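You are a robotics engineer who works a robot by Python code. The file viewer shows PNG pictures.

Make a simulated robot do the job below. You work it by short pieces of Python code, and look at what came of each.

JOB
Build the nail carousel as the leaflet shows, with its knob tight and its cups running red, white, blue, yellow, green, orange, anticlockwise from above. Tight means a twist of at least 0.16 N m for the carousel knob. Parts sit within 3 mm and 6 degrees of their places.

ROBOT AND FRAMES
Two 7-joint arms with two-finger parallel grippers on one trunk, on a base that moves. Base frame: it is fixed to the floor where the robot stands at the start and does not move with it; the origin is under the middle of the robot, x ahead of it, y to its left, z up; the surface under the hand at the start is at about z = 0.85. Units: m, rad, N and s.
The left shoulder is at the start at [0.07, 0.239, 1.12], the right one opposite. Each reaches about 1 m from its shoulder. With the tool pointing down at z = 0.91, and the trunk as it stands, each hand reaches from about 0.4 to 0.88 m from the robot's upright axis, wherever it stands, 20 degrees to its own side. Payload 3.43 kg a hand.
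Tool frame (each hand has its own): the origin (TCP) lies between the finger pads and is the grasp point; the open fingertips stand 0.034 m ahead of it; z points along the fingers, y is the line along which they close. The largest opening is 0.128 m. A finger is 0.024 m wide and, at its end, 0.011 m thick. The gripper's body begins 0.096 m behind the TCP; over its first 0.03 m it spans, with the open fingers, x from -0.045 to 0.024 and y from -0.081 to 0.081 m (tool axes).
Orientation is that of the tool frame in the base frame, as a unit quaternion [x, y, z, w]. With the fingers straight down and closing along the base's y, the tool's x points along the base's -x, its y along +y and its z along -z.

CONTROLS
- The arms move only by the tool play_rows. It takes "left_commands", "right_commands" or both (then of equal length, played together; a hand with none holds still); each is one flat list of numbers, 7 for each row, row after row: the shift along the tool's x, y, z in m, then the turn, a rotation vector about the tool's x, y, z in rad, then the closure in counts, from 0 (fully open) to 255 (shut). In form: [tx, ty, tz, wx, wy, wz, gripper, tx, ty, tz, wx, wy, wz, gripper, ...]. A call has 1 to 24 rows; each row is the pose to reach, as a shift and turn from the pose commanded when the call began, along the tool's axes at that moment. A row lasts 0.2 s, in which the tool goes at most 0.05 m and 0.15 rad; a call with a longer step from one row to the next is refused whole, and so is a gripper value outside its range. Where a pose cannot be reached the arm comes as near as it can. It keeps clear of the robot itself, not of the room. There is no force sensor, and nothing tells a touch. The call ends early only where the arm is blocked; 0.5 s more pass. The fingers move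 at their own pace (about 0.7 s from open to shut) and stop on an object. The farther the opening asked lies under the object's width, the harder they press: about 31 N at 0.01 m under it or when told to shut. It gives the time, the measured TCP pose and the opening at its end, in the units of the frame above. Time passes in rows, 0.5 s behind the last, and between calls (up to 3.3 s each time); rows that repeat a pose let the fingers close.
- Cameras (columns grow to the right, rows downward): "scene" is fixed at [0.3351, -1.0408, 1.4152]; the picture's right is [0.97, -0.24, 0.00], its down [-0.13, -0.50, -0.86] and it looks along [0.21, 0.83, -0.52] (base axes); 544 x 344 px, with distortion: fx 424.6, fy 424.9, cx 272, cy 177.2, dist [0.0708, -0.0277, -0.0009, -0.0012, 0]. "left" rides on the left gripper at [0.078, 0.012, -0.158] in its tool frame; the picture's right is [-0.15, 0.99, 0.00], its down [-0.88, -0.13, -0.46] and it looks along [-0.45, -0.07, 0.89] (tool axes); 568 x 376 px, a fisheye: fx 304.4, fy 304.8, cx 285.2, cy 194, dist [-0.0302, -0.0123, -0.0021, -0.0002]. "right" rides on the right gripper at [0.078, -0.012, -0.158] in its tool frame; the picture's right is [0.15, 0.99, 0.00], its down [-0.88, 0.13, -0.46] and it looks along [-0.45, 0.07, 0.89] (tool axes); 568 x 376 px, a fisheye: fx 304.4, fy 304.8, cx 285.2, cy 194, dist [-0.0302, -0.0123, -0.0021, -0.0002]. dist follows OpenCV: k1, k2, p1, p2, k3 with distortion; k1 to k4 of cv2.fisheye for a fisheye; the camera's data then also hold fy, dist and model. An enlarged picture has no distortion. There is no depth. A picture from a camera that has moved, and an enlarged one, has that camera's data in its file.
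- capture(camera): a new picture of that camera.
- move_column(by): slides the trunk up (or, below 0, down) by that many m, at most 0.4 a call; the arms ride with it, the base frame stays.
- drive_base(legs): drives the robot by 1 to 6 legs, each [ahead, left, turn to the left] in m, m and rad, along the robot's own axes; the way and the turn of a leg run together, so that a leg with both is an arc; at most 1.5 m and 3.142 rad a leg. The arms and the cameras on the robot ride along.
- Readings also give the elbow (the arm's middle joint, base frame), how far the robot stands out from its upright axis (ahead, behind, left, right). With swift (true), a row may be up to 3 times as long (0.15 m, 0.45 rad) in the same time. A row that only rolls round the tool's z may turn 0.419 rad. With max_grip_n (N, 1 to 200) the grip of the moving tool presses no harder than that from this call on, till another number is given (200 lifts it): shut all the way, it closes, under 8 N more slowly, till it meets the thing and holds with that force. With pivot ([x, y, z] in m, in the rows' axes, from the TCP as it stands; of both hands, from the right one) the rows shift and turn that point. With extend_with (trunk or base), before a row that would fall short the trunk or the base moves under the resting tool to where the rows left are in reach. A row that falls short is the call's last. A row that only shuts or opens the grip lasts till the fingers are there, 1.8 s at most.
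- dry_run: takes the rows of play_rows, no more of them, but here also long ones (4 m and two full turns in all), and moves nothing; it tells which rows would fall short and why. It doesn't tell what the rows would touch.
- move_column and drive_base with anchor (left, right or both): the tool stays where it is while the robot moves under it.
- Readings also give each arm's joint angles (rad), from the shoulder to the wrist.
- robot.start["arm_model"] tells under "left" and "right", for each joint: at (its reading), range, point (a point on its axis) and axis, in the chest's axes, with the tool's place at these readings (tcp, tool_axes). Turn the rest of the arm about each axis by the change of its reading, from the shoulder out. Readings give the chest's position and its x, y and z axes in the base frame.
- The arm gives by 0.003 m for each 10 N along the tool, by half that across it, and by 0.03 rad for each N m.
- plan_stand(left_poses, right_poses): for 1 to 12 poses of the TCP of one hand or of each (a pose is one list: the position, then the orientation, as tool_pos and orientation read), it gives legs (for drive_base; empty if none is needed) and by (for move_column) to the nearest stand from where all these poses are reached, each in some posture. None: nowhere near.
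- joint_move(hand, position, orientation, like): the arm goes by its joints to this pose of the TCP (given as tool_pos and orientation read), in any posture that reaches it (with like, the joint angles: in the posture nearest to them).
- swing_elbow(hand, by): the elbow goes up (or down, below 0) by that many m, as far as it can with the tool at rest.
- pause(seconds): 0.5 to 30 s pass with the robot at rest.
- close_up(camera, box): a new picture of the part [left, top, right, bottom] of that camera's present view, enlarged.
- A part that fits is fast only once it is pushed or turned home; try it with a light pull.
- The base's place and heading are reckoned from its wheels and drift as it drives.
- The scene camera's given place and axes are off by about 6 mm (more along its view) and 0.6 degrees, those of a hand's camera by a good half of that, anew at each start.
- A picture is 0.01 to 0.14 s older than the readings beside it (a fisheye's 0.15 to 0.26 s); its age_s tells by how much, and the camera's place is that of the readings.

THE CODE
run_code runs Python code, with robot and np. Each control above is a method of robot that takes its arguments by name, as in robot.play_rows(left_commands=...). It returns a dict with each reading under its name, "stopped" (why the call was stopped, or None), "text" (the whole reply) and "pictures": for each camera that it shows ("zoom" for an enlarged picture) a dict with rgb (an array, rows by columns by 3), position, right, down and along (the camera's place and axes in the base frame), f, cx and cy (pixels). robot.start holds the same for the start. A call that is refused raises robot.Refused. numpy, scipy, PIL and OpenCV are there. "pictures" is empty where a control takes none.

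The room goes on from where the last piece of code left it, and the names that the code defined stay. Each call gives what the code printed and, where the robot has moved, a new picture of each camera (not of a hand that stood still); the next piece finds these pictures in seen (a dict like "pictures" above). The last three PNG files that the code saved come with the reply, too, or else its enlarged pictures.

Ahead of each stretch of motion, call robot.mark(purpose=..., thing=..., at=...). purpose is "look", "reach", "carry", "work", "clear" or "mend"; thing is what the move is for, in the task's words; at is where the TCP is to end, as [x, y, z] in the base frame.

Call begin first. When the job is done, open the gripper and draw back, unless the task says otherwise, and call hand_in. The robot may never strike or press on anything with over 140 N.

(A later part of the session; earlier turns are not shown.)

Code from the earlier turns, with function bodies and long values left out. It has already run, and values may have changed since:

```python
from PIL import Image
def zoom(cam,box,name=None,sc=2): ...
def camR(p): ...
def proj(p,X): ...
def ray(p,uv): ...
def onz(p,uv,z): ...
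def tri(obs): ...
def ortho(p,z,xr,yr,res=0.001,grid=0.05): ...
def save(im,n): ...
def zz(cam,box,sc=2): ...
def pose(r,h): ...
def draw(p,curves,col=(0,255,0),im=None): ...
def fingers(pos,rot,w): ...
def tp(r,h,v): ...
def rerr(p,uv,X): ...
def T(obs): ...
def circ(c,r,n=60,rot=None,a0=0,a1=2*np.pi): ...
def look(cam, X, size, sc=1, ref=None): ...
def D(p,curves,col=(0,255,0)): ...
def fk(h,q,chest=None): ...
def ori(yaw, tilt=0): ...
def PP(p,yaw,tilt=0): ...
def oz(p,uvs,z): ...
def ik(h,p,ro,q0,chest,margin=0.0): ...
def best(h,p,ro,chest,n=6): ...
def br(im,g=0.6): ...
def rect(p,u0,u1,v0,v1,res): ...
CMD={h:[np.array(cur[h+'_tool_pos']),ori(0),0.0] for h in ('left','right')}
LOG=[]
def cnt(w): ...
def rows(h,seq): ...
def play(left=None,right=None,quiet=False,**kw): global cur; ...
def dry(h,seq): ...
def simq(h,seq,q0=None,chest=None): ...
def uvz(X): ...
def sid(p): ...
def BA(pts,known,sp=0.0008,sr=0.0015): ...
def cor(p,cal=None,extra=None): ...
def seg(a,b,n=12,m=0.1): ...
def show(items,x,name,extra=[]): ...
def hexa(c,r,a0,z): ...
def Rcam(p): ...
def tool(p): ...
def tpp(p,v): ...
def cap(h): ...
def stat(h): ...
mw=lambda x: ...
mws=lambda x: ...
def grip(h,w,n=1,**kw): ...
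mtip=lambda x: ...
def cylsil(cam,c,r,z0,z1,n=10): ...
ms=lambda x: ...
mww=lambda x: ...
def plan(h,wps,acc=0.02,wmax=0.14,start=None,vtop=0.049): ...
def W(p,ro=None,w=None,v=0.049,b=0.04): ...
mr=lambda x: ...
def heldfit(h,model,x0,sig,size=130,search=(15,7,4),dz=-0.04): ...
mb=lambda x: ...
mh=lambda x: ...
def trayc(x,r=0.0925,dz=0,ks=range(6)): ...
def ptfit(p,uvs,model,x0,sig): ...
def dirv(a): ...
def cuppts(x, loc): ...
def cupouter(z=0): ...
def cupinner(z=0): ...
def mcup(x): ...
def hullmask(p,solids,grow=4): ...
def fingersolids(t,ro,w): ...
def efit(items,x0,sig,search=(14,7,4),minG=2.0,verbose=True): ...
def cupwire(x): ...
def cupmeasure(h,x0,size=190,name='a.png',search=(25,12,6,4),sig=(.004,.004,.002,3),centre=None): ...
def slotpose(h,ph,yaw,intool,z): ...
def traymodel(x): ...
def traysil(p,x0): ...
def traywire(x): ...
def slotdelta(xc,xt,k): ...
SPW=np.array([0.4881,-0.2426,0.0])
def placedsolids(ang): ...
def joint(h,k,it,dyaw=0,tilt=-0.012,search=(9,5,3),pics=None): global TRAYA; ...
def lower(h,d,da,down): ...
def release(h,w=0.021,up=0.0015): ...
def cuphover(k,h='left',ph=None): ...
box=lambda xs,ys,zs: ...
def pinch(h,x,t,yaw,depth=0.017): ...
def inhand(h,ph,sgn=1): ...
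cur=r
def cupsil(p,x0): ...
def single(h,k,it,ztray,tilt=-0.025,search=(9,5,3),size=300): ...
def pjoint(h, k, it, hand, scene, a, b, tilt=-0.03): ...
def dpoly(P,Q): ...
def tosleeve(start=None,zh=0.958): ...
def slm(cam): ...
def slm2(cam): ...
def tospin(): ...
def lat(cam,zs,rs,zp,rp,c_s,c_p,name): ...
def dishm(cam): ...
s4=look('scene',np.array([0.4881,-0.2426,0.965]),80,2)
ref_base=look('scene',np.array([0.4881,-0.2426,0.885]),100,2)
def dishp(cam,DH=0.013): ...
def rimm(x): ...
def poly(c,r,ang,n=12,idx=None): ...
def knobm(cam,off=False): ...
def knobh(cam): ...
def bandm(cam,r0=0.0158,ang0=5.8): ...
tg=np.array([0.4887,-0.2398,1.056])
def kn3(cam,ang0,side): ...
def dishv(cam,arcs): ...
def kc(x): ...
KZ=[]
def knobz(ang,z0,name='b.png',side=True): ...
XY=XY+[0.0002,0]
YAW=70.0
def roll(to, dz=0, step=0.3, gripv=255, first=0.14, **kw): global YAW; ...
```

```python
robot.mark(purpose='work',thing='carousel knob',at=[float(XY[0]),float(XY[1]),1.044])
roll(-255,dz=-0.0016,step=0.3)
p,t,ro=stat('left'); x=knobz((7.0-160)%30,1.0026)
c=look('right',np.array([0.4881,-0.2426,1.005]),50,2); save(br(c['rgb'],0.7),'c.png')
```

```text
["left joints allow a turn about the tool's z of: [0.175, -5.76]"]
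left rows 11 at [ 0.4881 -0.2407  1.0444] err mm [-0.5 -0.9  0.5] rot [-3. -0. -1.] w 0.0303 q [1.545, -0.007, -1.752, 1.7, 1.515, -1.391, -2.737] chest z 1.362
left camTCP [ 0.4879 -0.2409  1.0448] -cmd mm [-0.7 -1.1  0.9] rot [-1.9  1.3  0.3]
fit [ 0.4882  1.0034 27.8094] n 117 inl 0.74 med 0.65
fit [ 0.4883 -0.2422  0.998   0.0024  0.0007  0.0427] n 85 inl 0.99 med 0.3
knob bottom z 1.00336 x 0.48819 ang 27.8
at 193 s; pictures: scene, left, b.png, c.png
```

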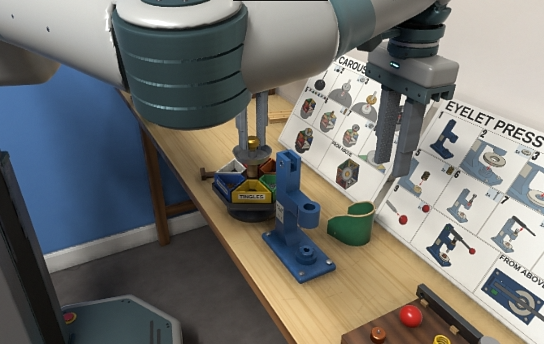

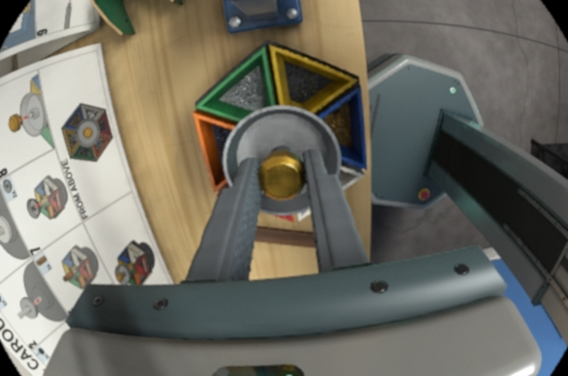

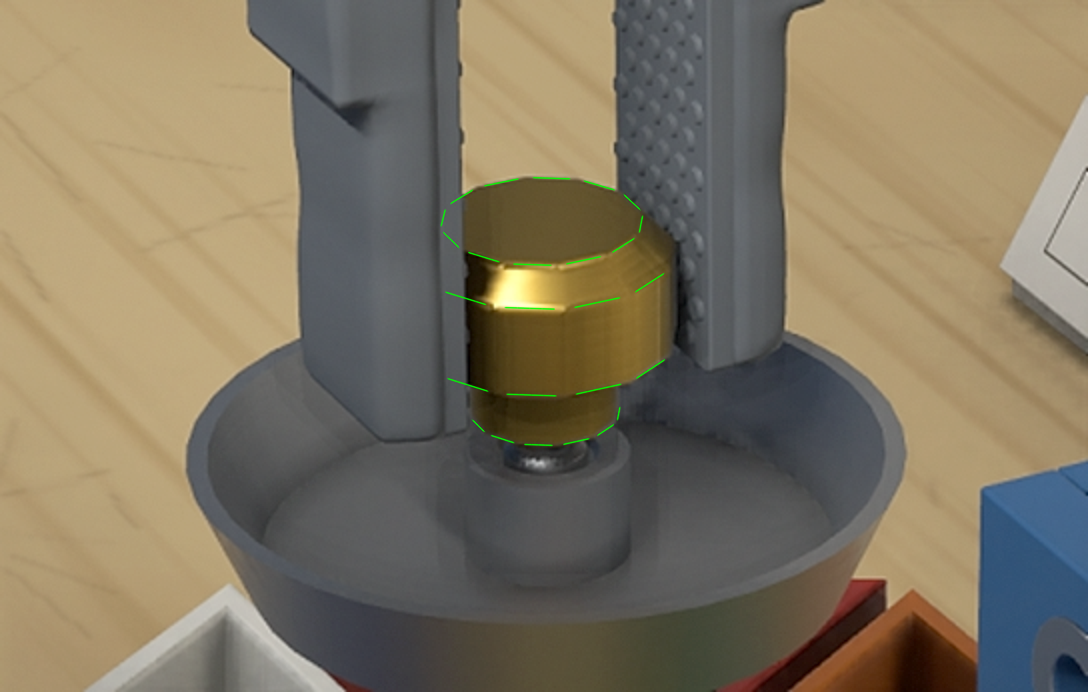

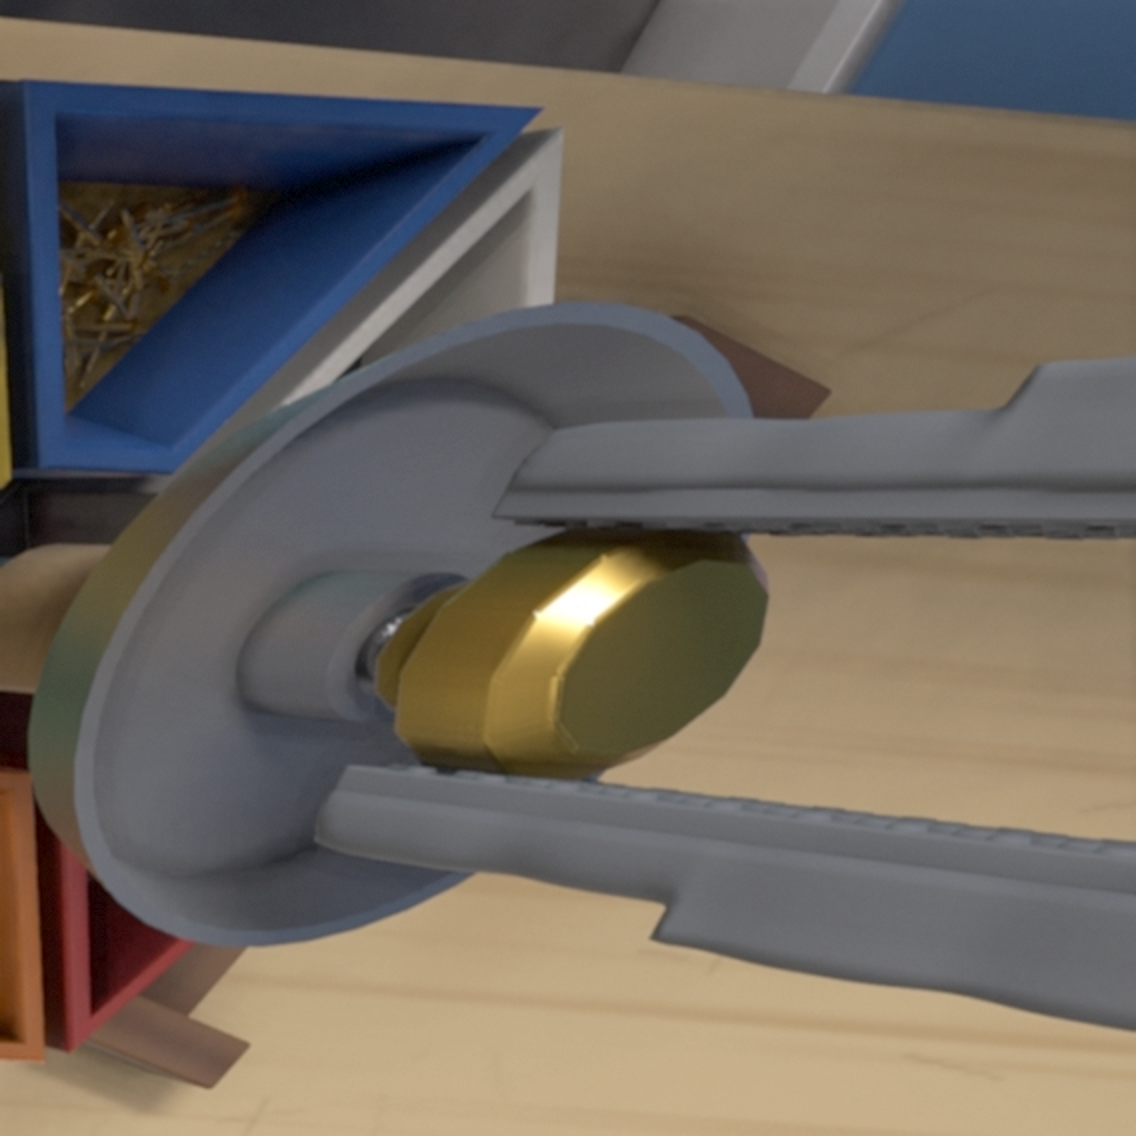

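```python
im=Image.fromarray(D(s4,[circ([*SPW[:2],1.0114],0.003),circ([*SPW[:2],0.9994],0.004,a0=np.pi,a1=2*np.pi),circ([*SPW[:2],0.9984],0.005,a0=np.pi,a1=2*np.pi)])).crop((470,60,610,200)).resize((700,700),Image.BICUBIC)
im0=Image.fromarray(s4['rgb']).crop((470,60,610,200)).resize((700,700),Image.BICUBIC)
save(np.hstack([np.array(im0),np.array(im)]),'s.png')
bs=look('scene',np.array([0.4881,-0.2426,0.885]),100,2); save(np.vstack([br(ref_base['rgb'],0.6),br(bs['rgb'],0.6)]),'base.png')
```

```text
at 193 s; pictures: s.png, base.png
```

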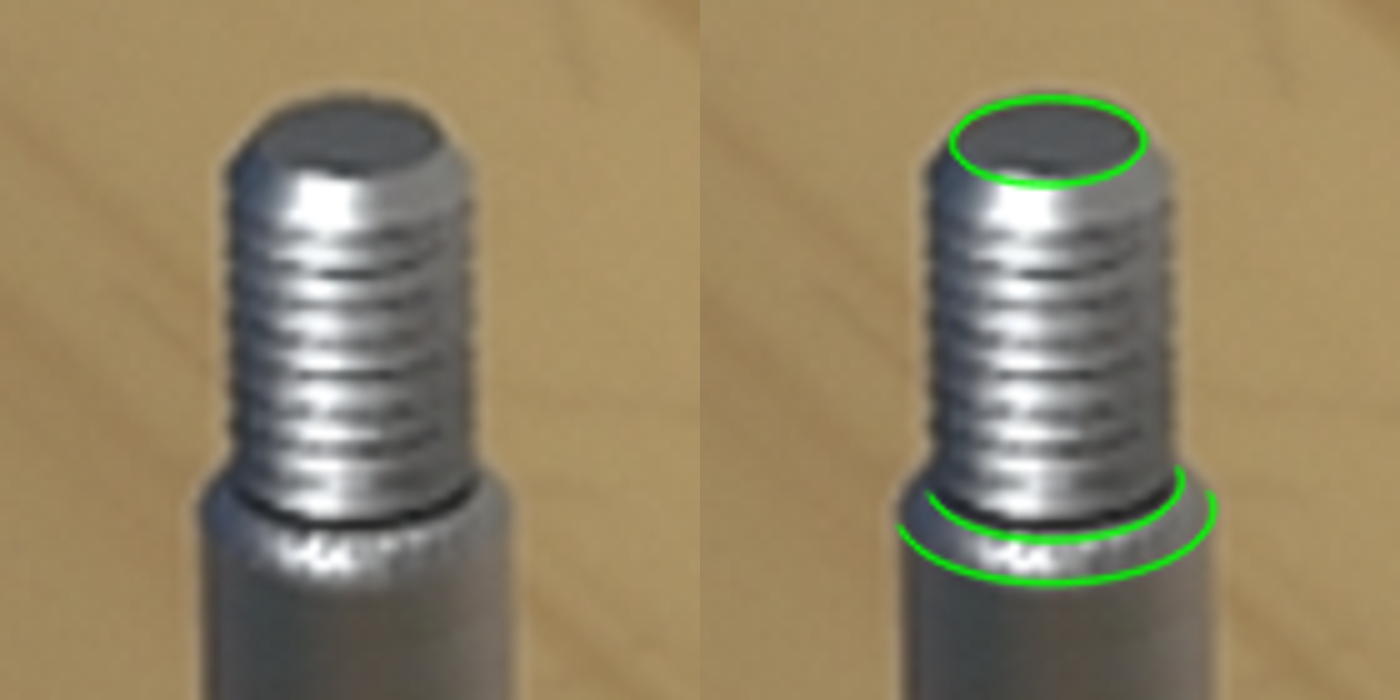

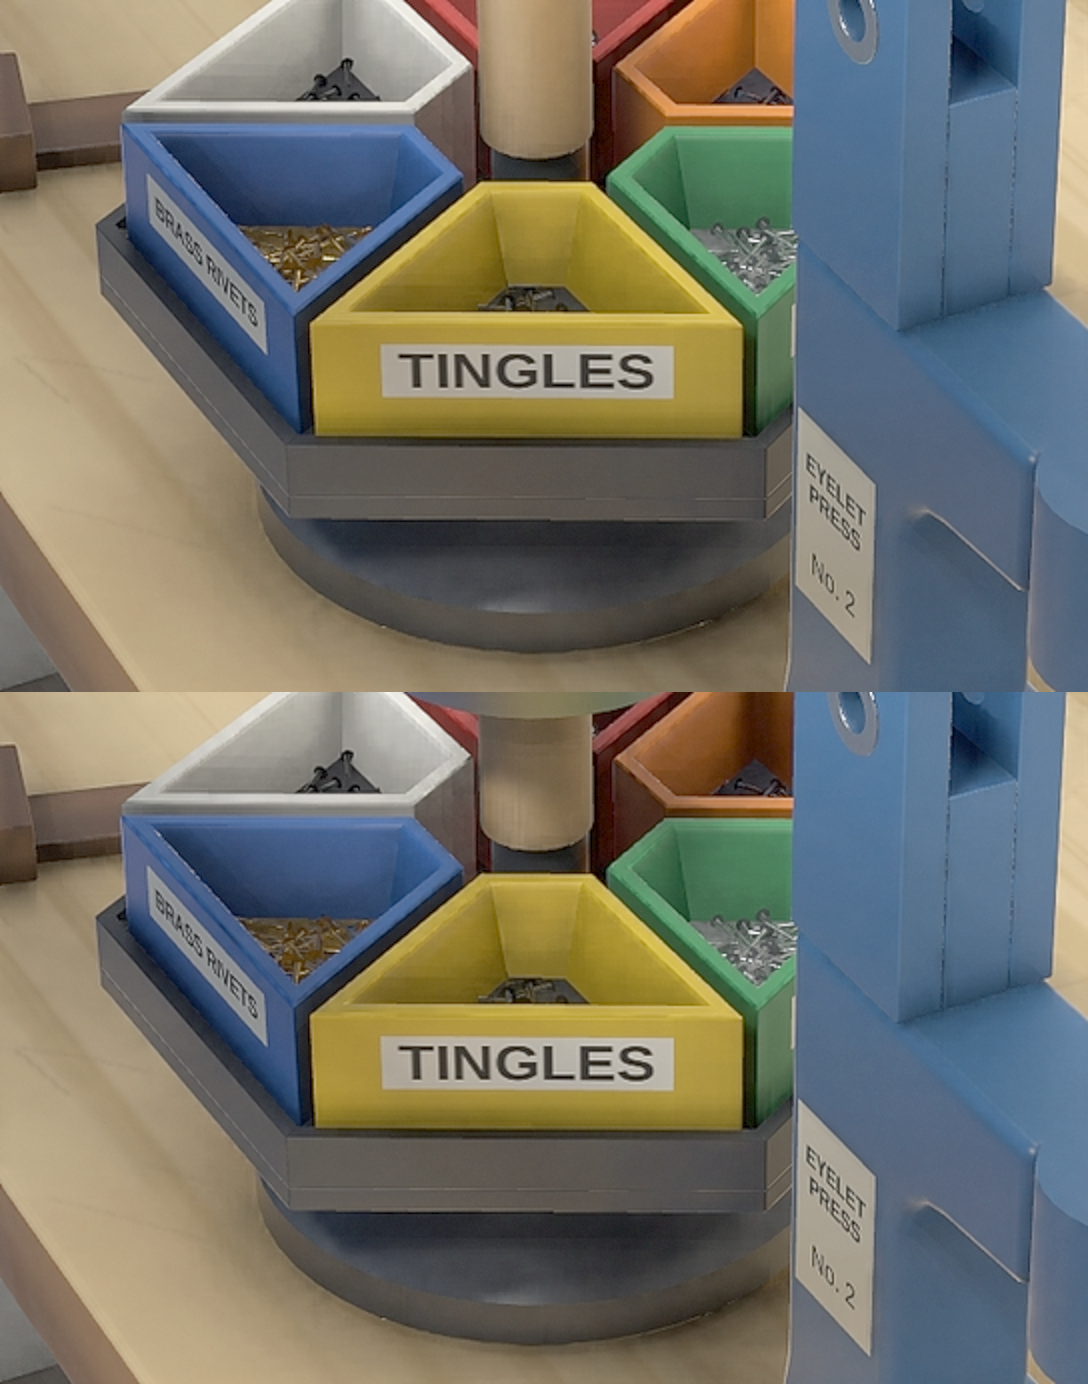

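```python
def regrip(to,z,N=20):
    global YAW
    p0,r0,_=CMD['left']; p1=np.r_[p0[:2],z]; gw=cnt(0.041)
    T_=np.radians(to-YAW); mid=int(np.ceil((T_-0.14-0.3)/0.41))
    A=list(np.linspace(0.14,T_-0.3,mid+1))+[T_-0.08,T_]
    sq=[(p0,r0,gw)]+[(p1,ori(YAW+np.degrees(a_)),gw) for a_ in A]+[(p1,ori(to),255)]
    assert len(sq)<=24
    # keep the turn continuous past half a turn
    out=[]
    for i,(p_,r_,g_) in enumerate(sq):
        a_=0 if i==0 else (A[i-1] if i<=len(A) else T_)
        out+=[float(v) for v in r0.inv().apply(p_-p0)]+[0.0,0.0,-float(a_),float(round(g_))]
    global cur
    r=robot.play_rows(left_commands=out,max_grip_n=N); cur=r; CMD['left']=[p1,ori(to),255]; YAW=to
    p_,ro_=pose(r,'left'); print('regrip',r['stopped'],'w',r['left_grip_width'],'err',((p_-p1)*1e3).round(1),((ro_*ori(to).inv()).as_rotvec()*1e3).round(0),'q',r['left_joint angles'],[l for l in r['text'].split('\n') if 'short' in l])
def stroke(to,dz=-0.0012,step=0.38,**kw):
    global YAW,cur
    p0,r0,_=CMD['left']; p1=p0+[0,0,dz]; T_=np.radians(YAW-to); f_=min(0.14,step,T_)
    if T_>1.0 and step>0.2:
        n=int(np.ceil((T_-f_-0.15)/step)); A=list(np.linspace(f_,T_-0.15,n+1))+[T_]
    else:
        n=int(np.ceil(T_/min(step,0.14)-1e-6)); A=list(np.linspace(0,T_,n+1)[1:])
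    assert len(A)<=24
    out=[]
    for a_ in A: out+=[0.0,0.0,-float(dz),0.0,0.0,float(a_),255.0]
    r=robot.play_rows(left_commands=out,**kw); cur=r; CMD['left']=[p1,ori(to),255]; YAW=to
    p_,ro_=pose(r,'left'); print('stroke',len(A),r['stopped'],'w',r['left_grip_width'],'err',((p_-p1)*1e3).round(1),((ro_*ori(to).inv()).as_rotvec()*1e3).round(0),'q',r['left_joint angles'],[l for l in r['text'].split('\n') if 'short' in l])
robot.mark(purpose='work',thing='carousel knob',at=[float(XY[0]),float(XY[1]),1.044])
regrip(72.6,1.0452)
x=knobz(27.8,1.0033)
```

```text
regrip None w 0.0304 err [-0.6 -1.2 -0.3] [-1.  2.  3.] q [1.382, 0.007, -1.573, 1.696, 1.381, -1.588, 2.958] []
fit [ 0.4881  1.0034 27.7584] n 124 inl 0.78 med 0.48
fit [ 0.4883 -0.2422  0.998   0.0029  0.0006  0.0427] n 81 inl 0.99 med 0.3
knob bottom z 1.00336 x 0.48814 ang 27.8
at 198 s; pictures: scene, left, b.png
```

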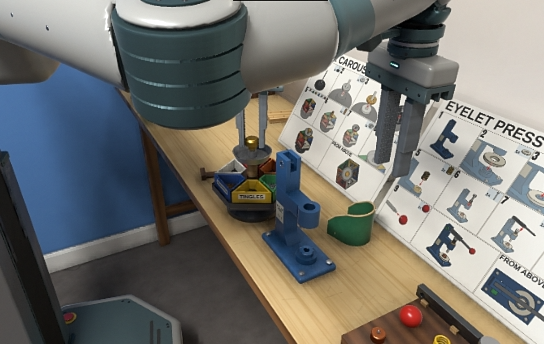

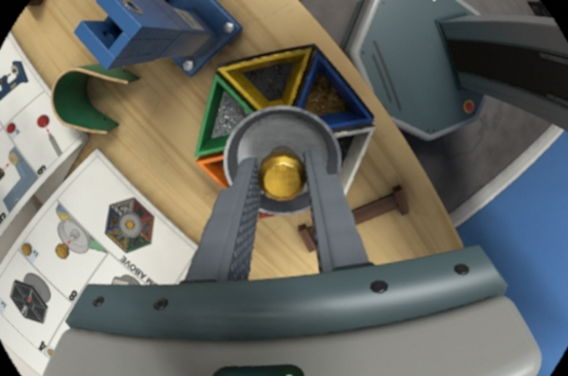

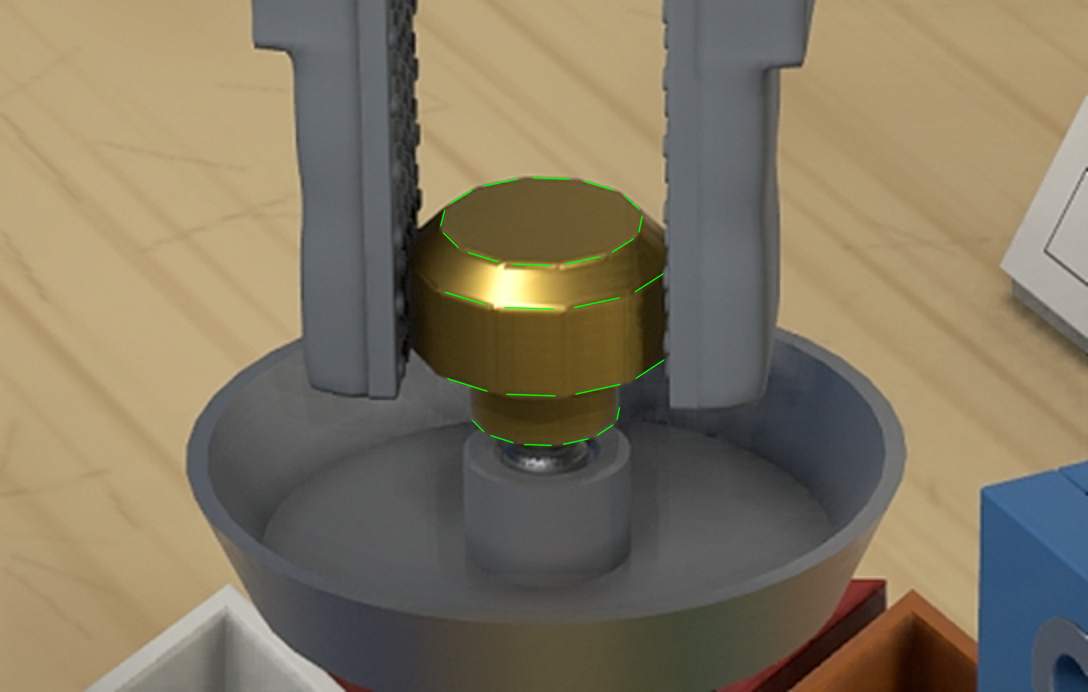

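```python
stroke(-257.4)
x=knobz(27.8,1.0022)
```

```text
stroke 17 None w 0.0303 err [ 0.7 -1.3  1.2] [ 0.  0. -2.] q [1.559, -0.01, -1.768, 1.698, 1.529, -1.375, -2.779] []
fit [ 0.4882  1.0022 29.9741] n 117 inl 0.72 med 0.62
fit [ 0.4883 -0.2422  0.998   0.0027  0.0006  0.0427] n 86 inl 0.98 med 0.33
knob bottom z 1.00222 x 0.48817 ang 30.0
at 202 s; pictures: scene, left, b.png
```

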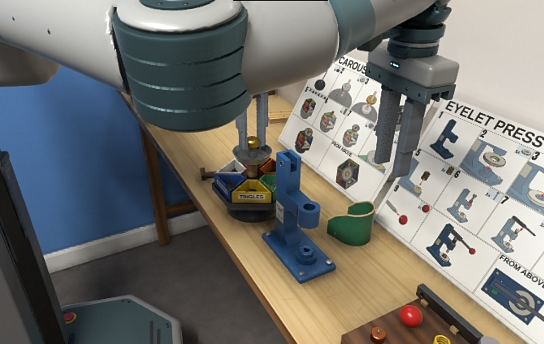

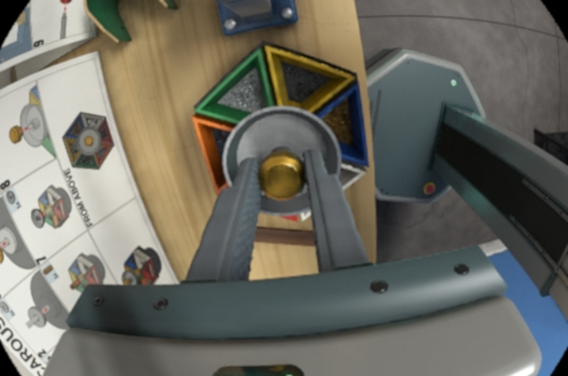

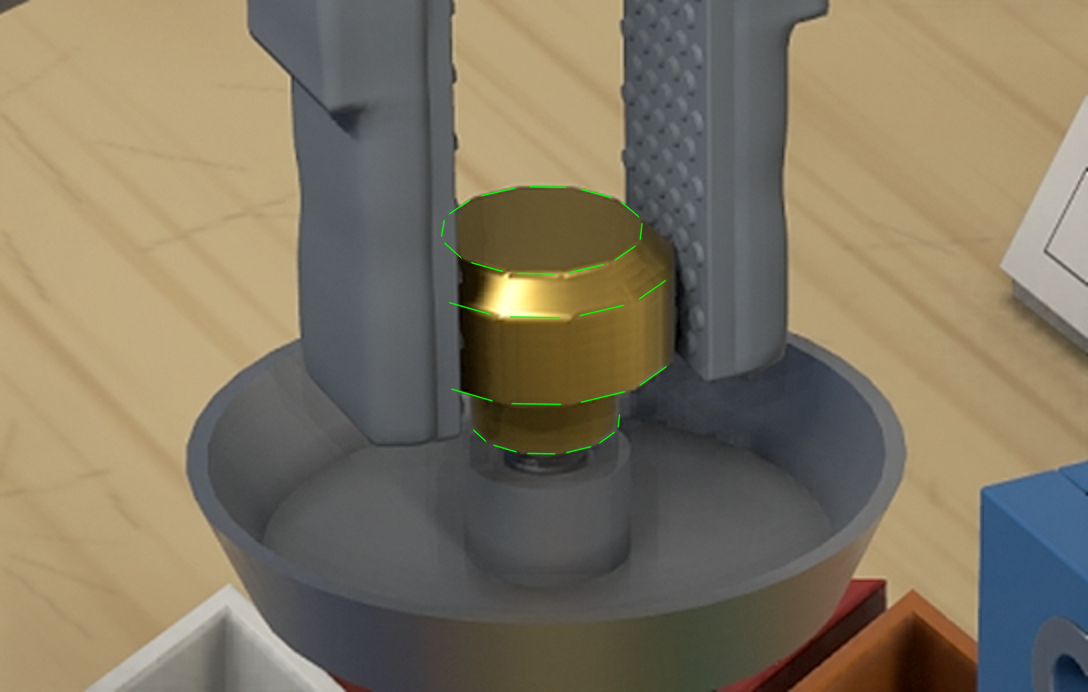

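```python
robot.mark(purpose='work',thing='carousel knob',at=[float(XY[0]),float(XY[1]),1.0428])
regrip(73.0,1.0440)
stroke(-257.4)
x=knobz(30,1.0011)
```

```text
regrip None w 0.0312 err [ 0.9 -1.6 -1. ] [-0. -3.  0.] q [1.379, 0.005, -1.581, 1.696, 1.374, -1.585, 2.965] []
stroke 17 None w 0.0301 err [ 0.  -1.5 -0.5] [-2.  1.  5.] q [1.529, -0.009, -1.763, 1.695, 1.501, -1.384, -2.775] []
fit [ 0.4882  1.0011 36.5423] n 118 inl 0.74 med 0.59
fit [ 0.4883 -0.2422  0.998   0.0026  0.0008  0.0427] n 87 inl 0.99 med 0.32
knob bottom z 1.00111 x 0.4882 ang 36.5
at 211 s; pictures: scene, b.png
```

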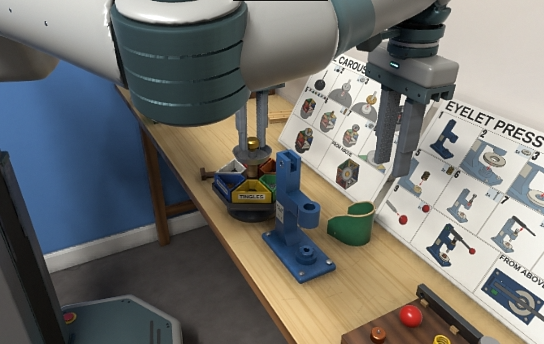

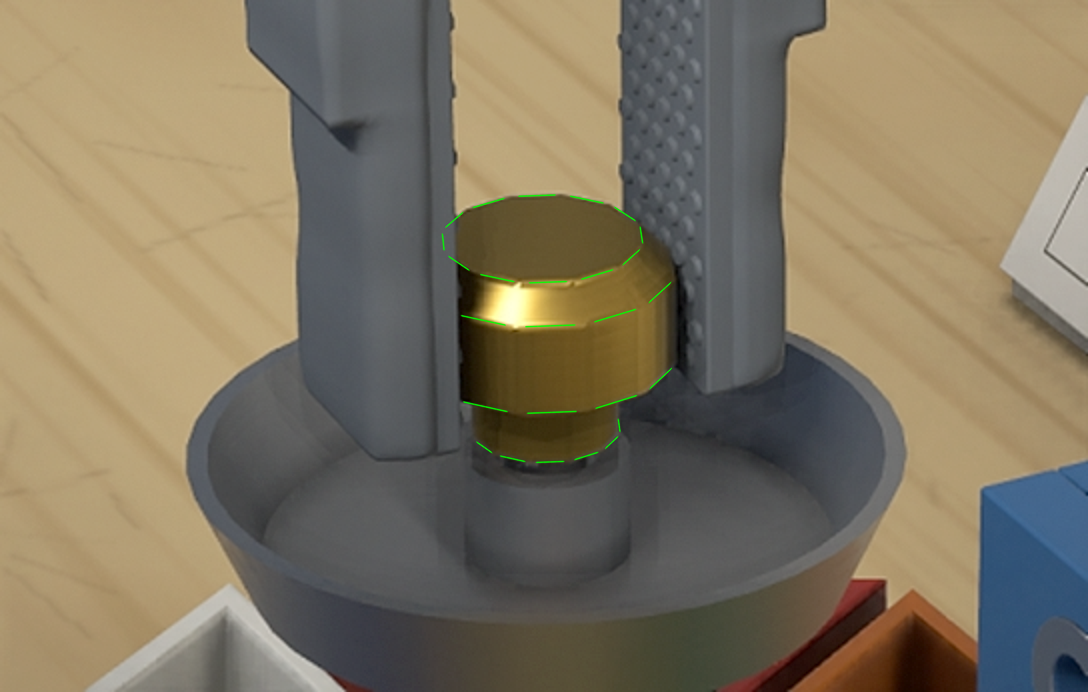

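```python
robot.mark(purpose='work',thing='carousel knob',at=[float(XY[0]),float(XY[1]),1.0417])
regrip(73.0,1.0429)
x=knobz(6.5,1.0011)
stroke(-257.4,step=0.27)
x=knobz(6.5,1.0000)
```

```text
regrip None w 0.031 err [-0.1 -2.  -0.1] [ 4. -2.  0.] q [1.312, 0.003, -1.513, 1.695, 1.312, -1.658, 2.948] []
fit [0.4881 1.0011 6.6669] n 124 inl 0.74 med 0.48
fit [ 0.4883 -0.2422  0.998   0.0023  0.0003  0.0427] n 86 inl 0.97 med 0.28
knob bottom z 1.0011 x 0.48814 ang 6.7
stroke 23 None w 0.0304 err [ 0.9 -0.7 -0.6] [ 1.  2. -2.] q [1.529, -0.012, -1.768, 1.691, 1.499, -1.381, -2.779] []
fit [ 0.4882  1.     11.8197] n 113 inl 0.73 med 0.61
fit [ 0.4883 -0.2422  0.998   0.0026  0.0005  0.0427] n 87 inl 0.98 med 0.34
knob bottom z 0.99999 x 0.48823 ang 11.8
at 221 s; pictures: scene, b.png
```

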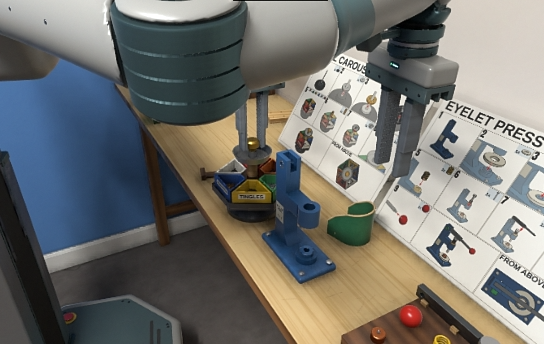

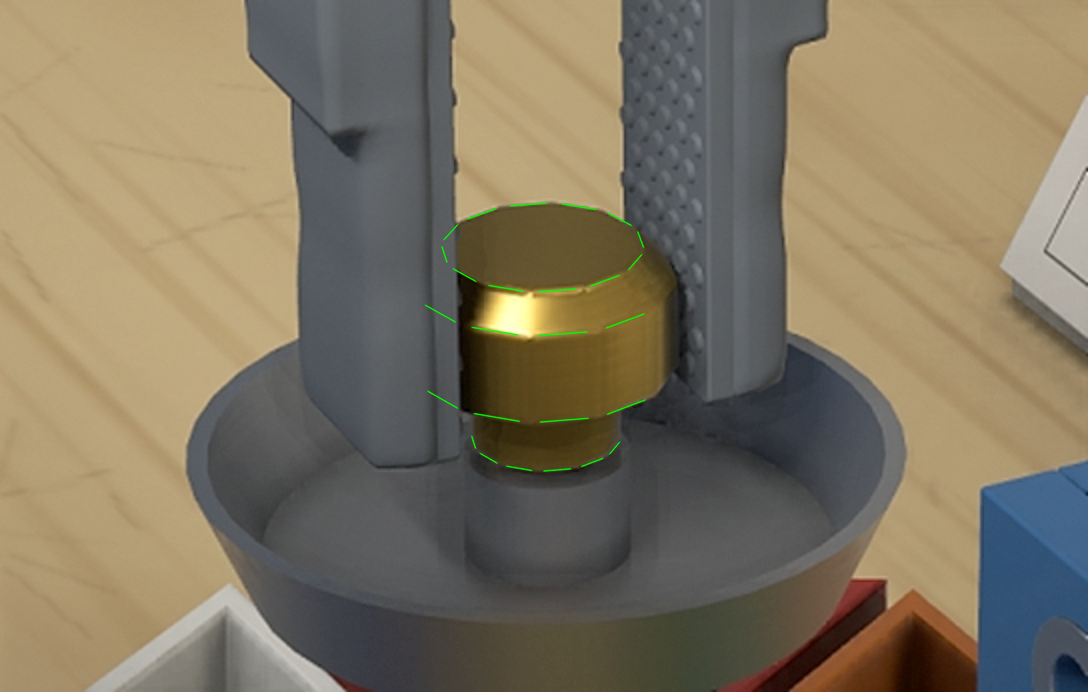

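```python
robot.mark(purpose='work',thing='carousel knob',at=[float(XY[0]),float(XY[1]),1.0405])
regrip(73.0,1.0420)
x=knobz(11.8,1.0000)
stroke(-62,dz=-0.0015,step=0.14)
p,t,ro=stat('left')
x=knobz((11.8-135+2)%30,0.9996)
c=look('right',np.array([0.4881,-0.2426,1.005]),50,2); save(br(c['rgb'],0.7),'c.png')
```

```text
regrip None w 0.0307 err [ 1.  -0.7 -0.6] [0. 0. 3.] q [1.318, 0.005, -1.522, 1.693, 1.319, -1.648, 2.948] []
fit [ 0.4882  1.     12.4678] n 124 inl 0.68 med 0.47
fit [ 0.4883 -0.2422  0.998   0.0032  0.0005  0.0427] n 84 inl 0.98 med 0.37
knob bottom z 0.99998 x 0.48819 ang 12.5
stroke 17 None w 0.0301 err [ 1.  -0.9  0.2] [-1. -6.  4.] q [1.442, 0.003, -1.662, 1.696, 1.422, -1.492, 0.625] []
left camTCP [ 0.4887 -0.2406  1.0404] -cmd mm [ 0.1 -0.8 -0.1] rot [-1.9 -4.8  2.7]
fit [ 0.4881  0.9995 34.388 ] n 105 inl 0.69 med 0.92
fit [ 0.4883 -0.2422  0.998   0.0024  0.0004  0.0427] n 85 inl 0.99 med 0.31
knob bottom z 0.99952 x 0.48814 ang 34.4
at 230 s; pictures: scene, left, b.png, c.png
```

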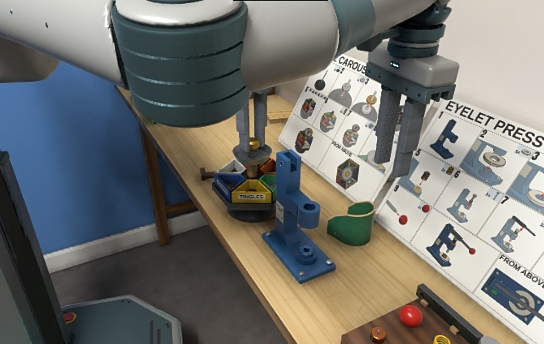

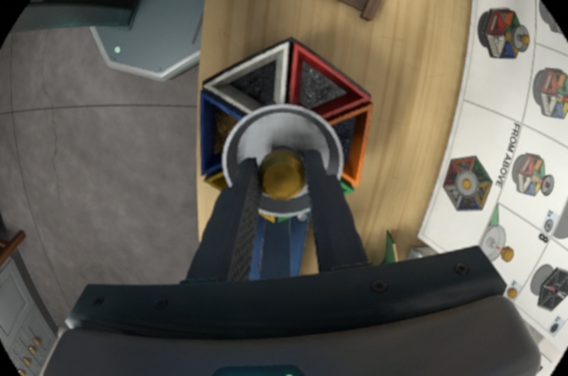

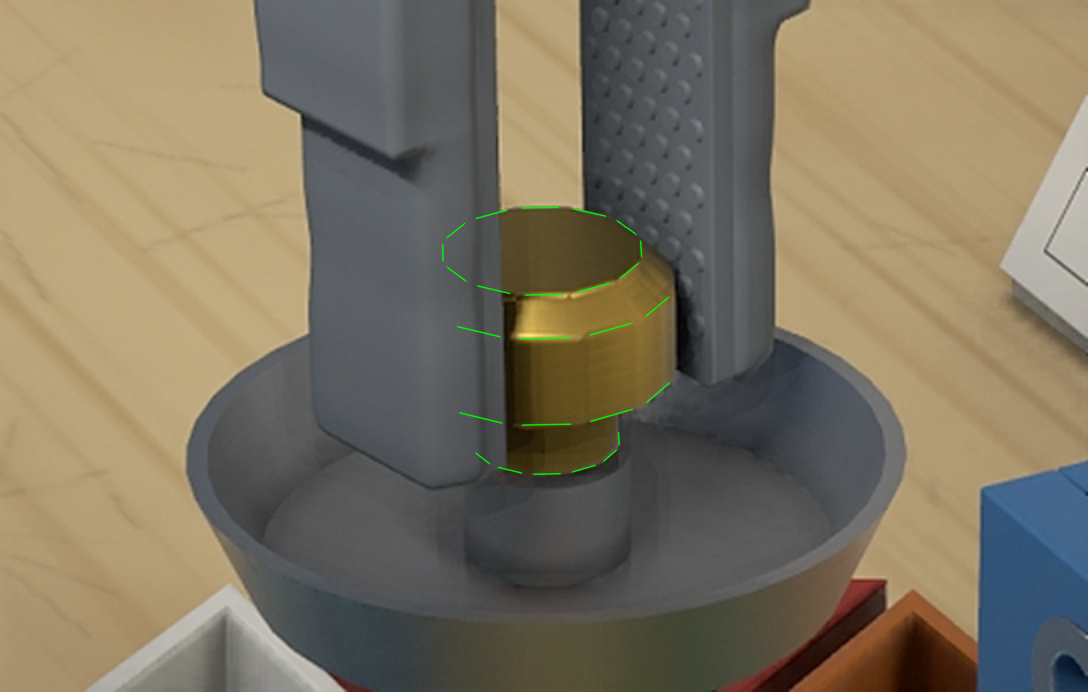

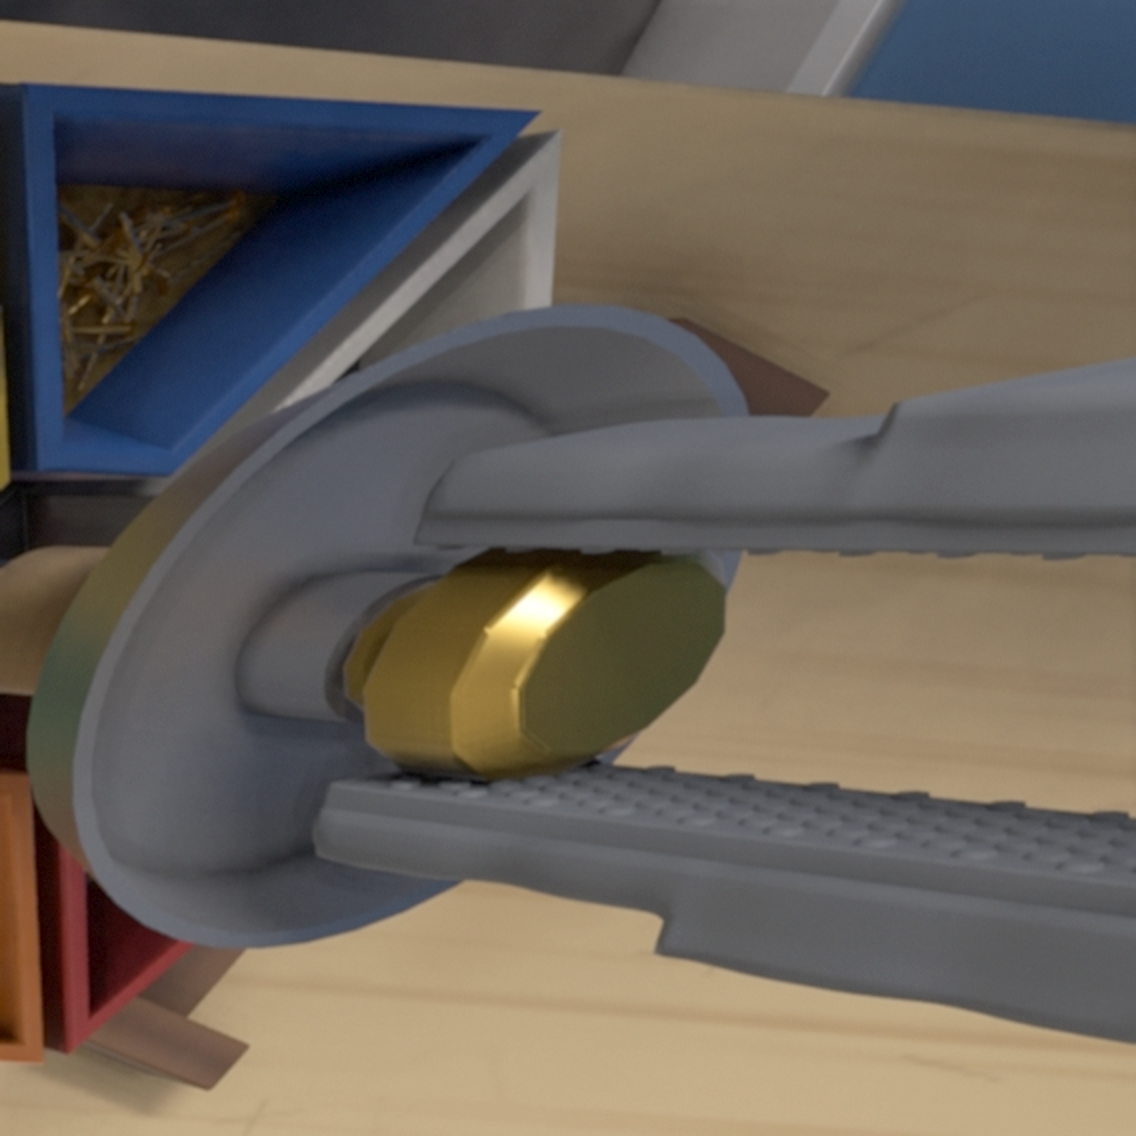

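```python
stroke(-107,dz=0,step=0.10)
p,t,ro=stat('left')
x=knobz((34.4-45+2)%30,0.9994)
```

```text
stroke 8 None w 0.0304 err [ 1.3 -1.2 -1.3] [ 6. -1. -4.] q [1.473, -0.003, -1.695, 1.689, 1.454, -1.464, -0.168] []
left camTCP [ 0.4873 -0.2414  1.0406] -cmd mm [-1.3 -1.6  0.1] rot [ 3.9 -1.2 -4.6]
fit [ 0.4882  0.9995 23.1225] n 125 inl 0.71 med 0.52
fit [ 0.4883 -0.2422  0.998   0.0023  0.0007  0.0427] n 86 inl 0.99 med 0.34
knob bottom z 0.99949 x 0.48818 ang 23.1
at 232 s; pictures: scene, left, b.png
```

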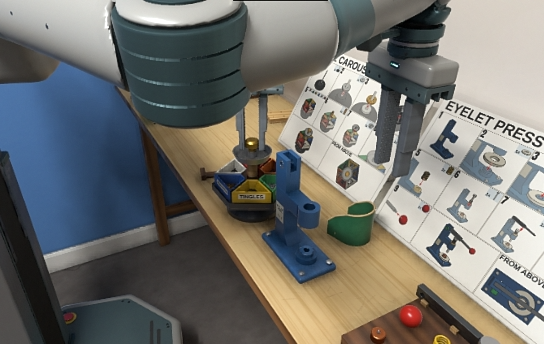

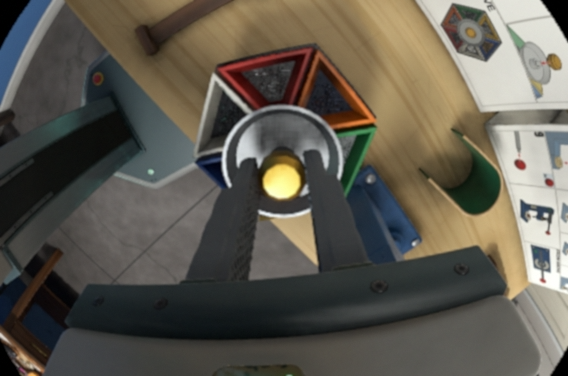

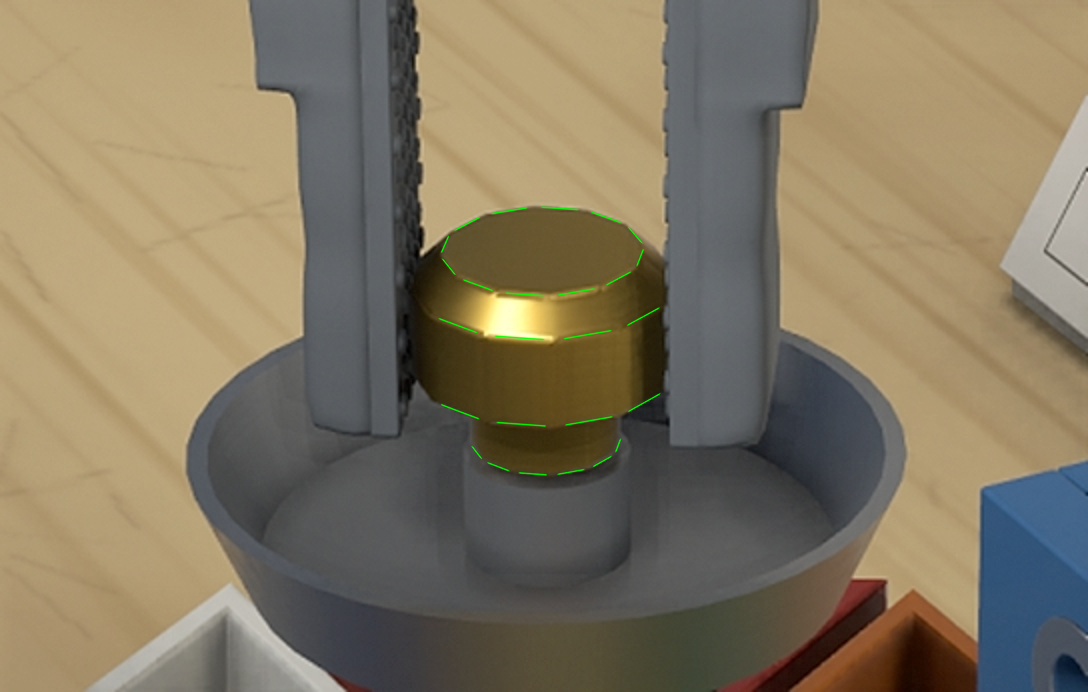

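```python
h0=cap('left'); base0=look('scene',np.array([0.4881,-0.2426,0.885]),100,2)
robot.mark(purpose='work',thing='carousel knob',at=[float(v) for v in CMD['left'][0]])
out=[0,0,0,0,0,0,255.0]*2
for a_ in np.linspace(0,np.radians(24),7)[1:]: out+=[0,0,0,0,0,float(a_),255.0]
r=robot.play_rows(left_commands=[float(v) for v in out],max_grip_n=200); cur=r; YAW=-131; CMD['left']=[CMD['left'][0],ori(YAW),255]
p_,ro_=pose(r,'left'); print(r['stopped'],r['left_grip_width'],((p_-CMD['left'][0])*1e3).round(1),((ro_*ori(YAW).inv()).as_rotvec()*1e3).round(0),r['left_joint angles'])
p,t,ro=stat('left'); h1=p
x=knobz(20,0.9994)
base1=look('scene',np.array([0.4881,-0.2426,0.885]),100,2); save(np.vstack([br(base0['rgb'],0.6),br(base1['rgb'],0.6)]),'base.png')
```

```text
None 0.0318 [ 1.9 -1.1 -0.1] [ 4. -5.  1.] [1.478, -0.003, -1.716, 1.691, 1.454, -1.442, -0.574]
left camTCP [ 0.4892 -0.2394  1.04  ] -cmd mm [ 0.6  0.4 -0.5] rot [ 2.1 -4.   3.3]
fit [ 0.4881  0.9995 20.778 ] n 112 inl 0.64 med 0.65
fit [ 0.4883 -0.2422  0.998   0.003   0.0006  0.0427] n 86 inl 0.99 med 0.32
knob bottom z 0.99949 x 0.48814 ang 20.8
at 234 s; pictures: scene, left, b.png, base.png
```

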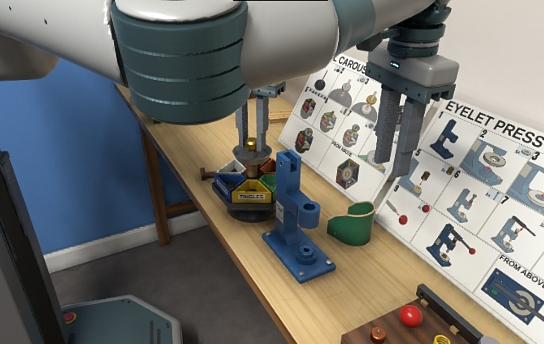

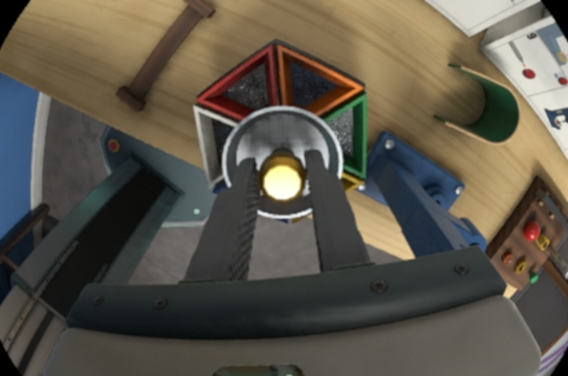

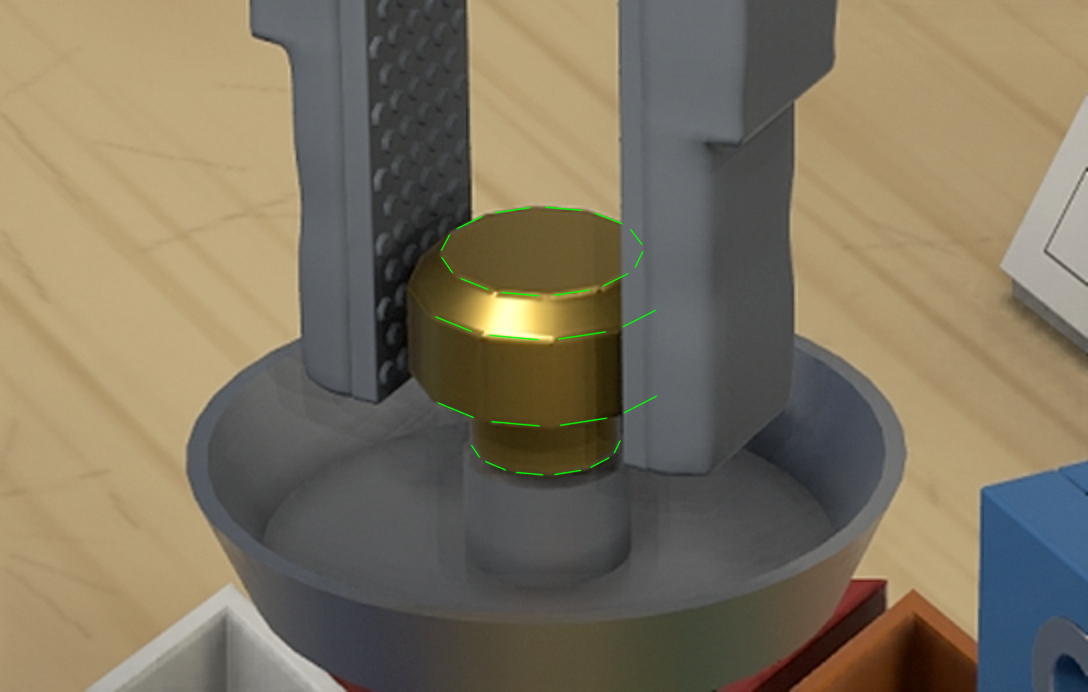

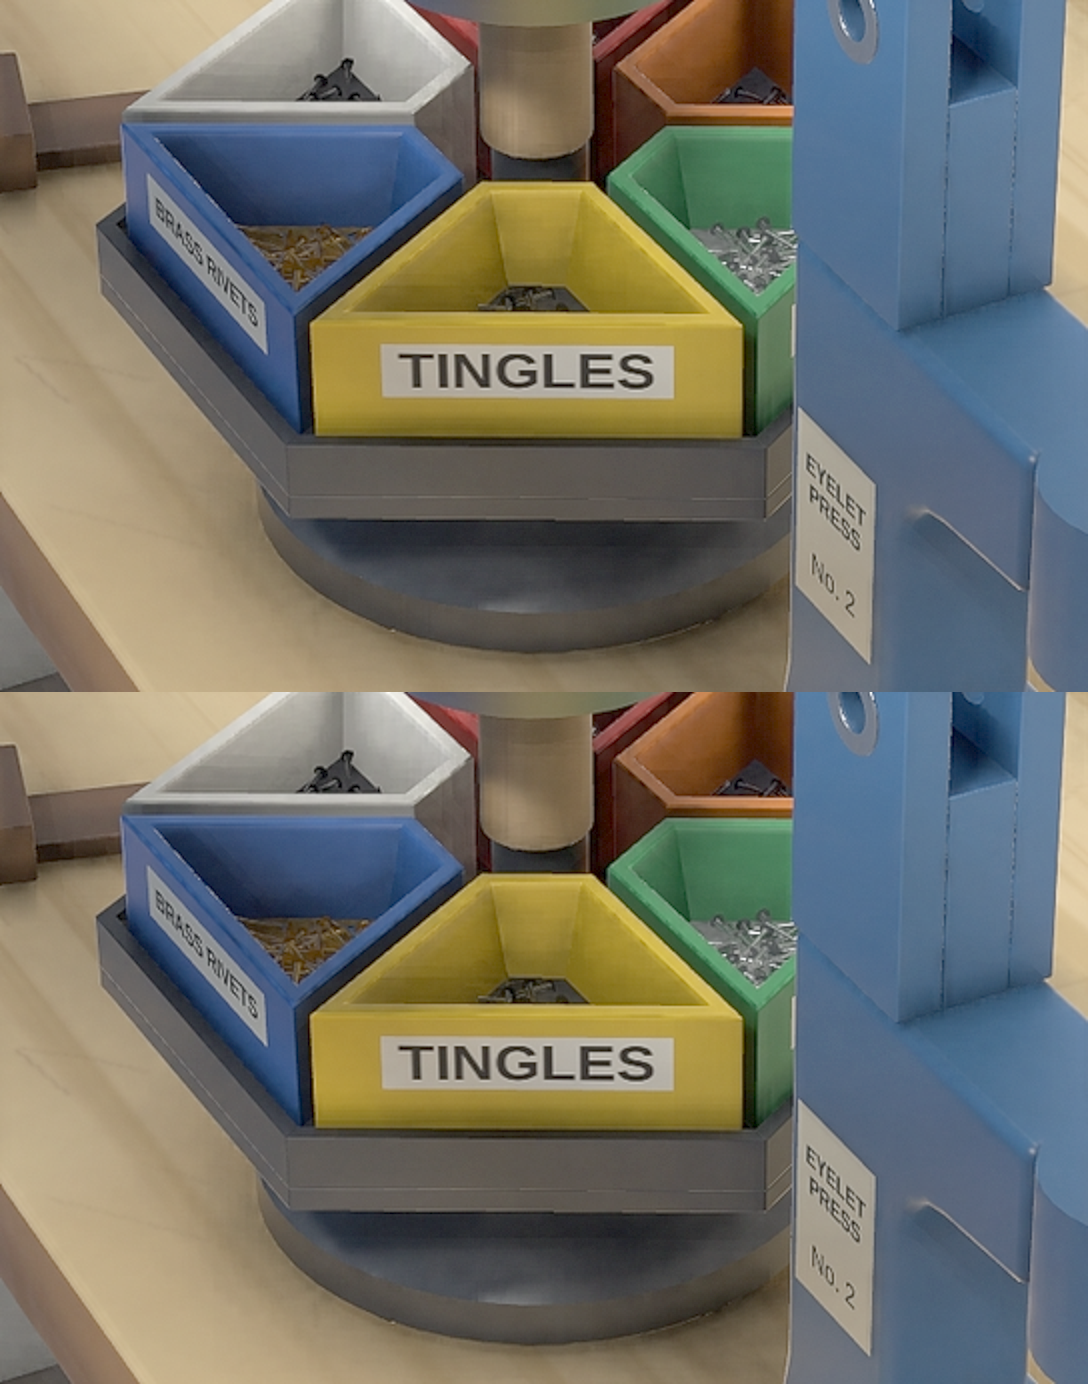

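```python
r=robot.capture(camera='left'); print(r['text'])
print(cur['text'])
a=look('left',np.array([0.4885,-0.241,1.018]),90,2); save(br(a['rgb'],0.7),'a.png')
for L in LOG[-6:]: print(L[0],L[2]['left_grip_width'])
```

```text
taken
clock: 234.4
left_tool_pos: [0.4905, -0.2409, 1.0404]
left_orientation: [0.91, 0.415, 0.003, -0.001]
left_grip_width: 0.0318
left_joint angles: [1.478, -0.003, -1.716, 1.691, 1.454, -1.442, -0.574]
left_elbow: [0.4978, 0.096, 1.3242]
right_tool_pos: [0.6502, -0.5304, 1.1284]
right_orientation: [-0.09, 0.996, 0.001, 0.0]
right_grip_width: 0.034
right_joint angles: [1.405, 0.948, -1.314, 1.531, 1.466, -1.686, 0.386]
right_elbow: [0.3418, -0.6793, 1.3316]
left joints allow a turn about the tool's z of: [2.269, -3.665]
trunk travel left (down, up): [-0.848, 0.092]
robot x, y, heading: [0.0018, -0.1085, 0.0]
stands out: [0.703, 0.299, 0.299, 0.65]
chest position: [0.0061, -0.113, 1.3711]
chest axes: [[1.0, 0.0, -0.0041], [0.0, 1.0, 0.002], [0.0041, -0.002, 1.0]]
183.1 0.0303
185.7 0.0303
186.6 0.0303
187.2 0.0303
190.4 0.0303
193.1 0.0303
at 234 s; pictures: a.png
```

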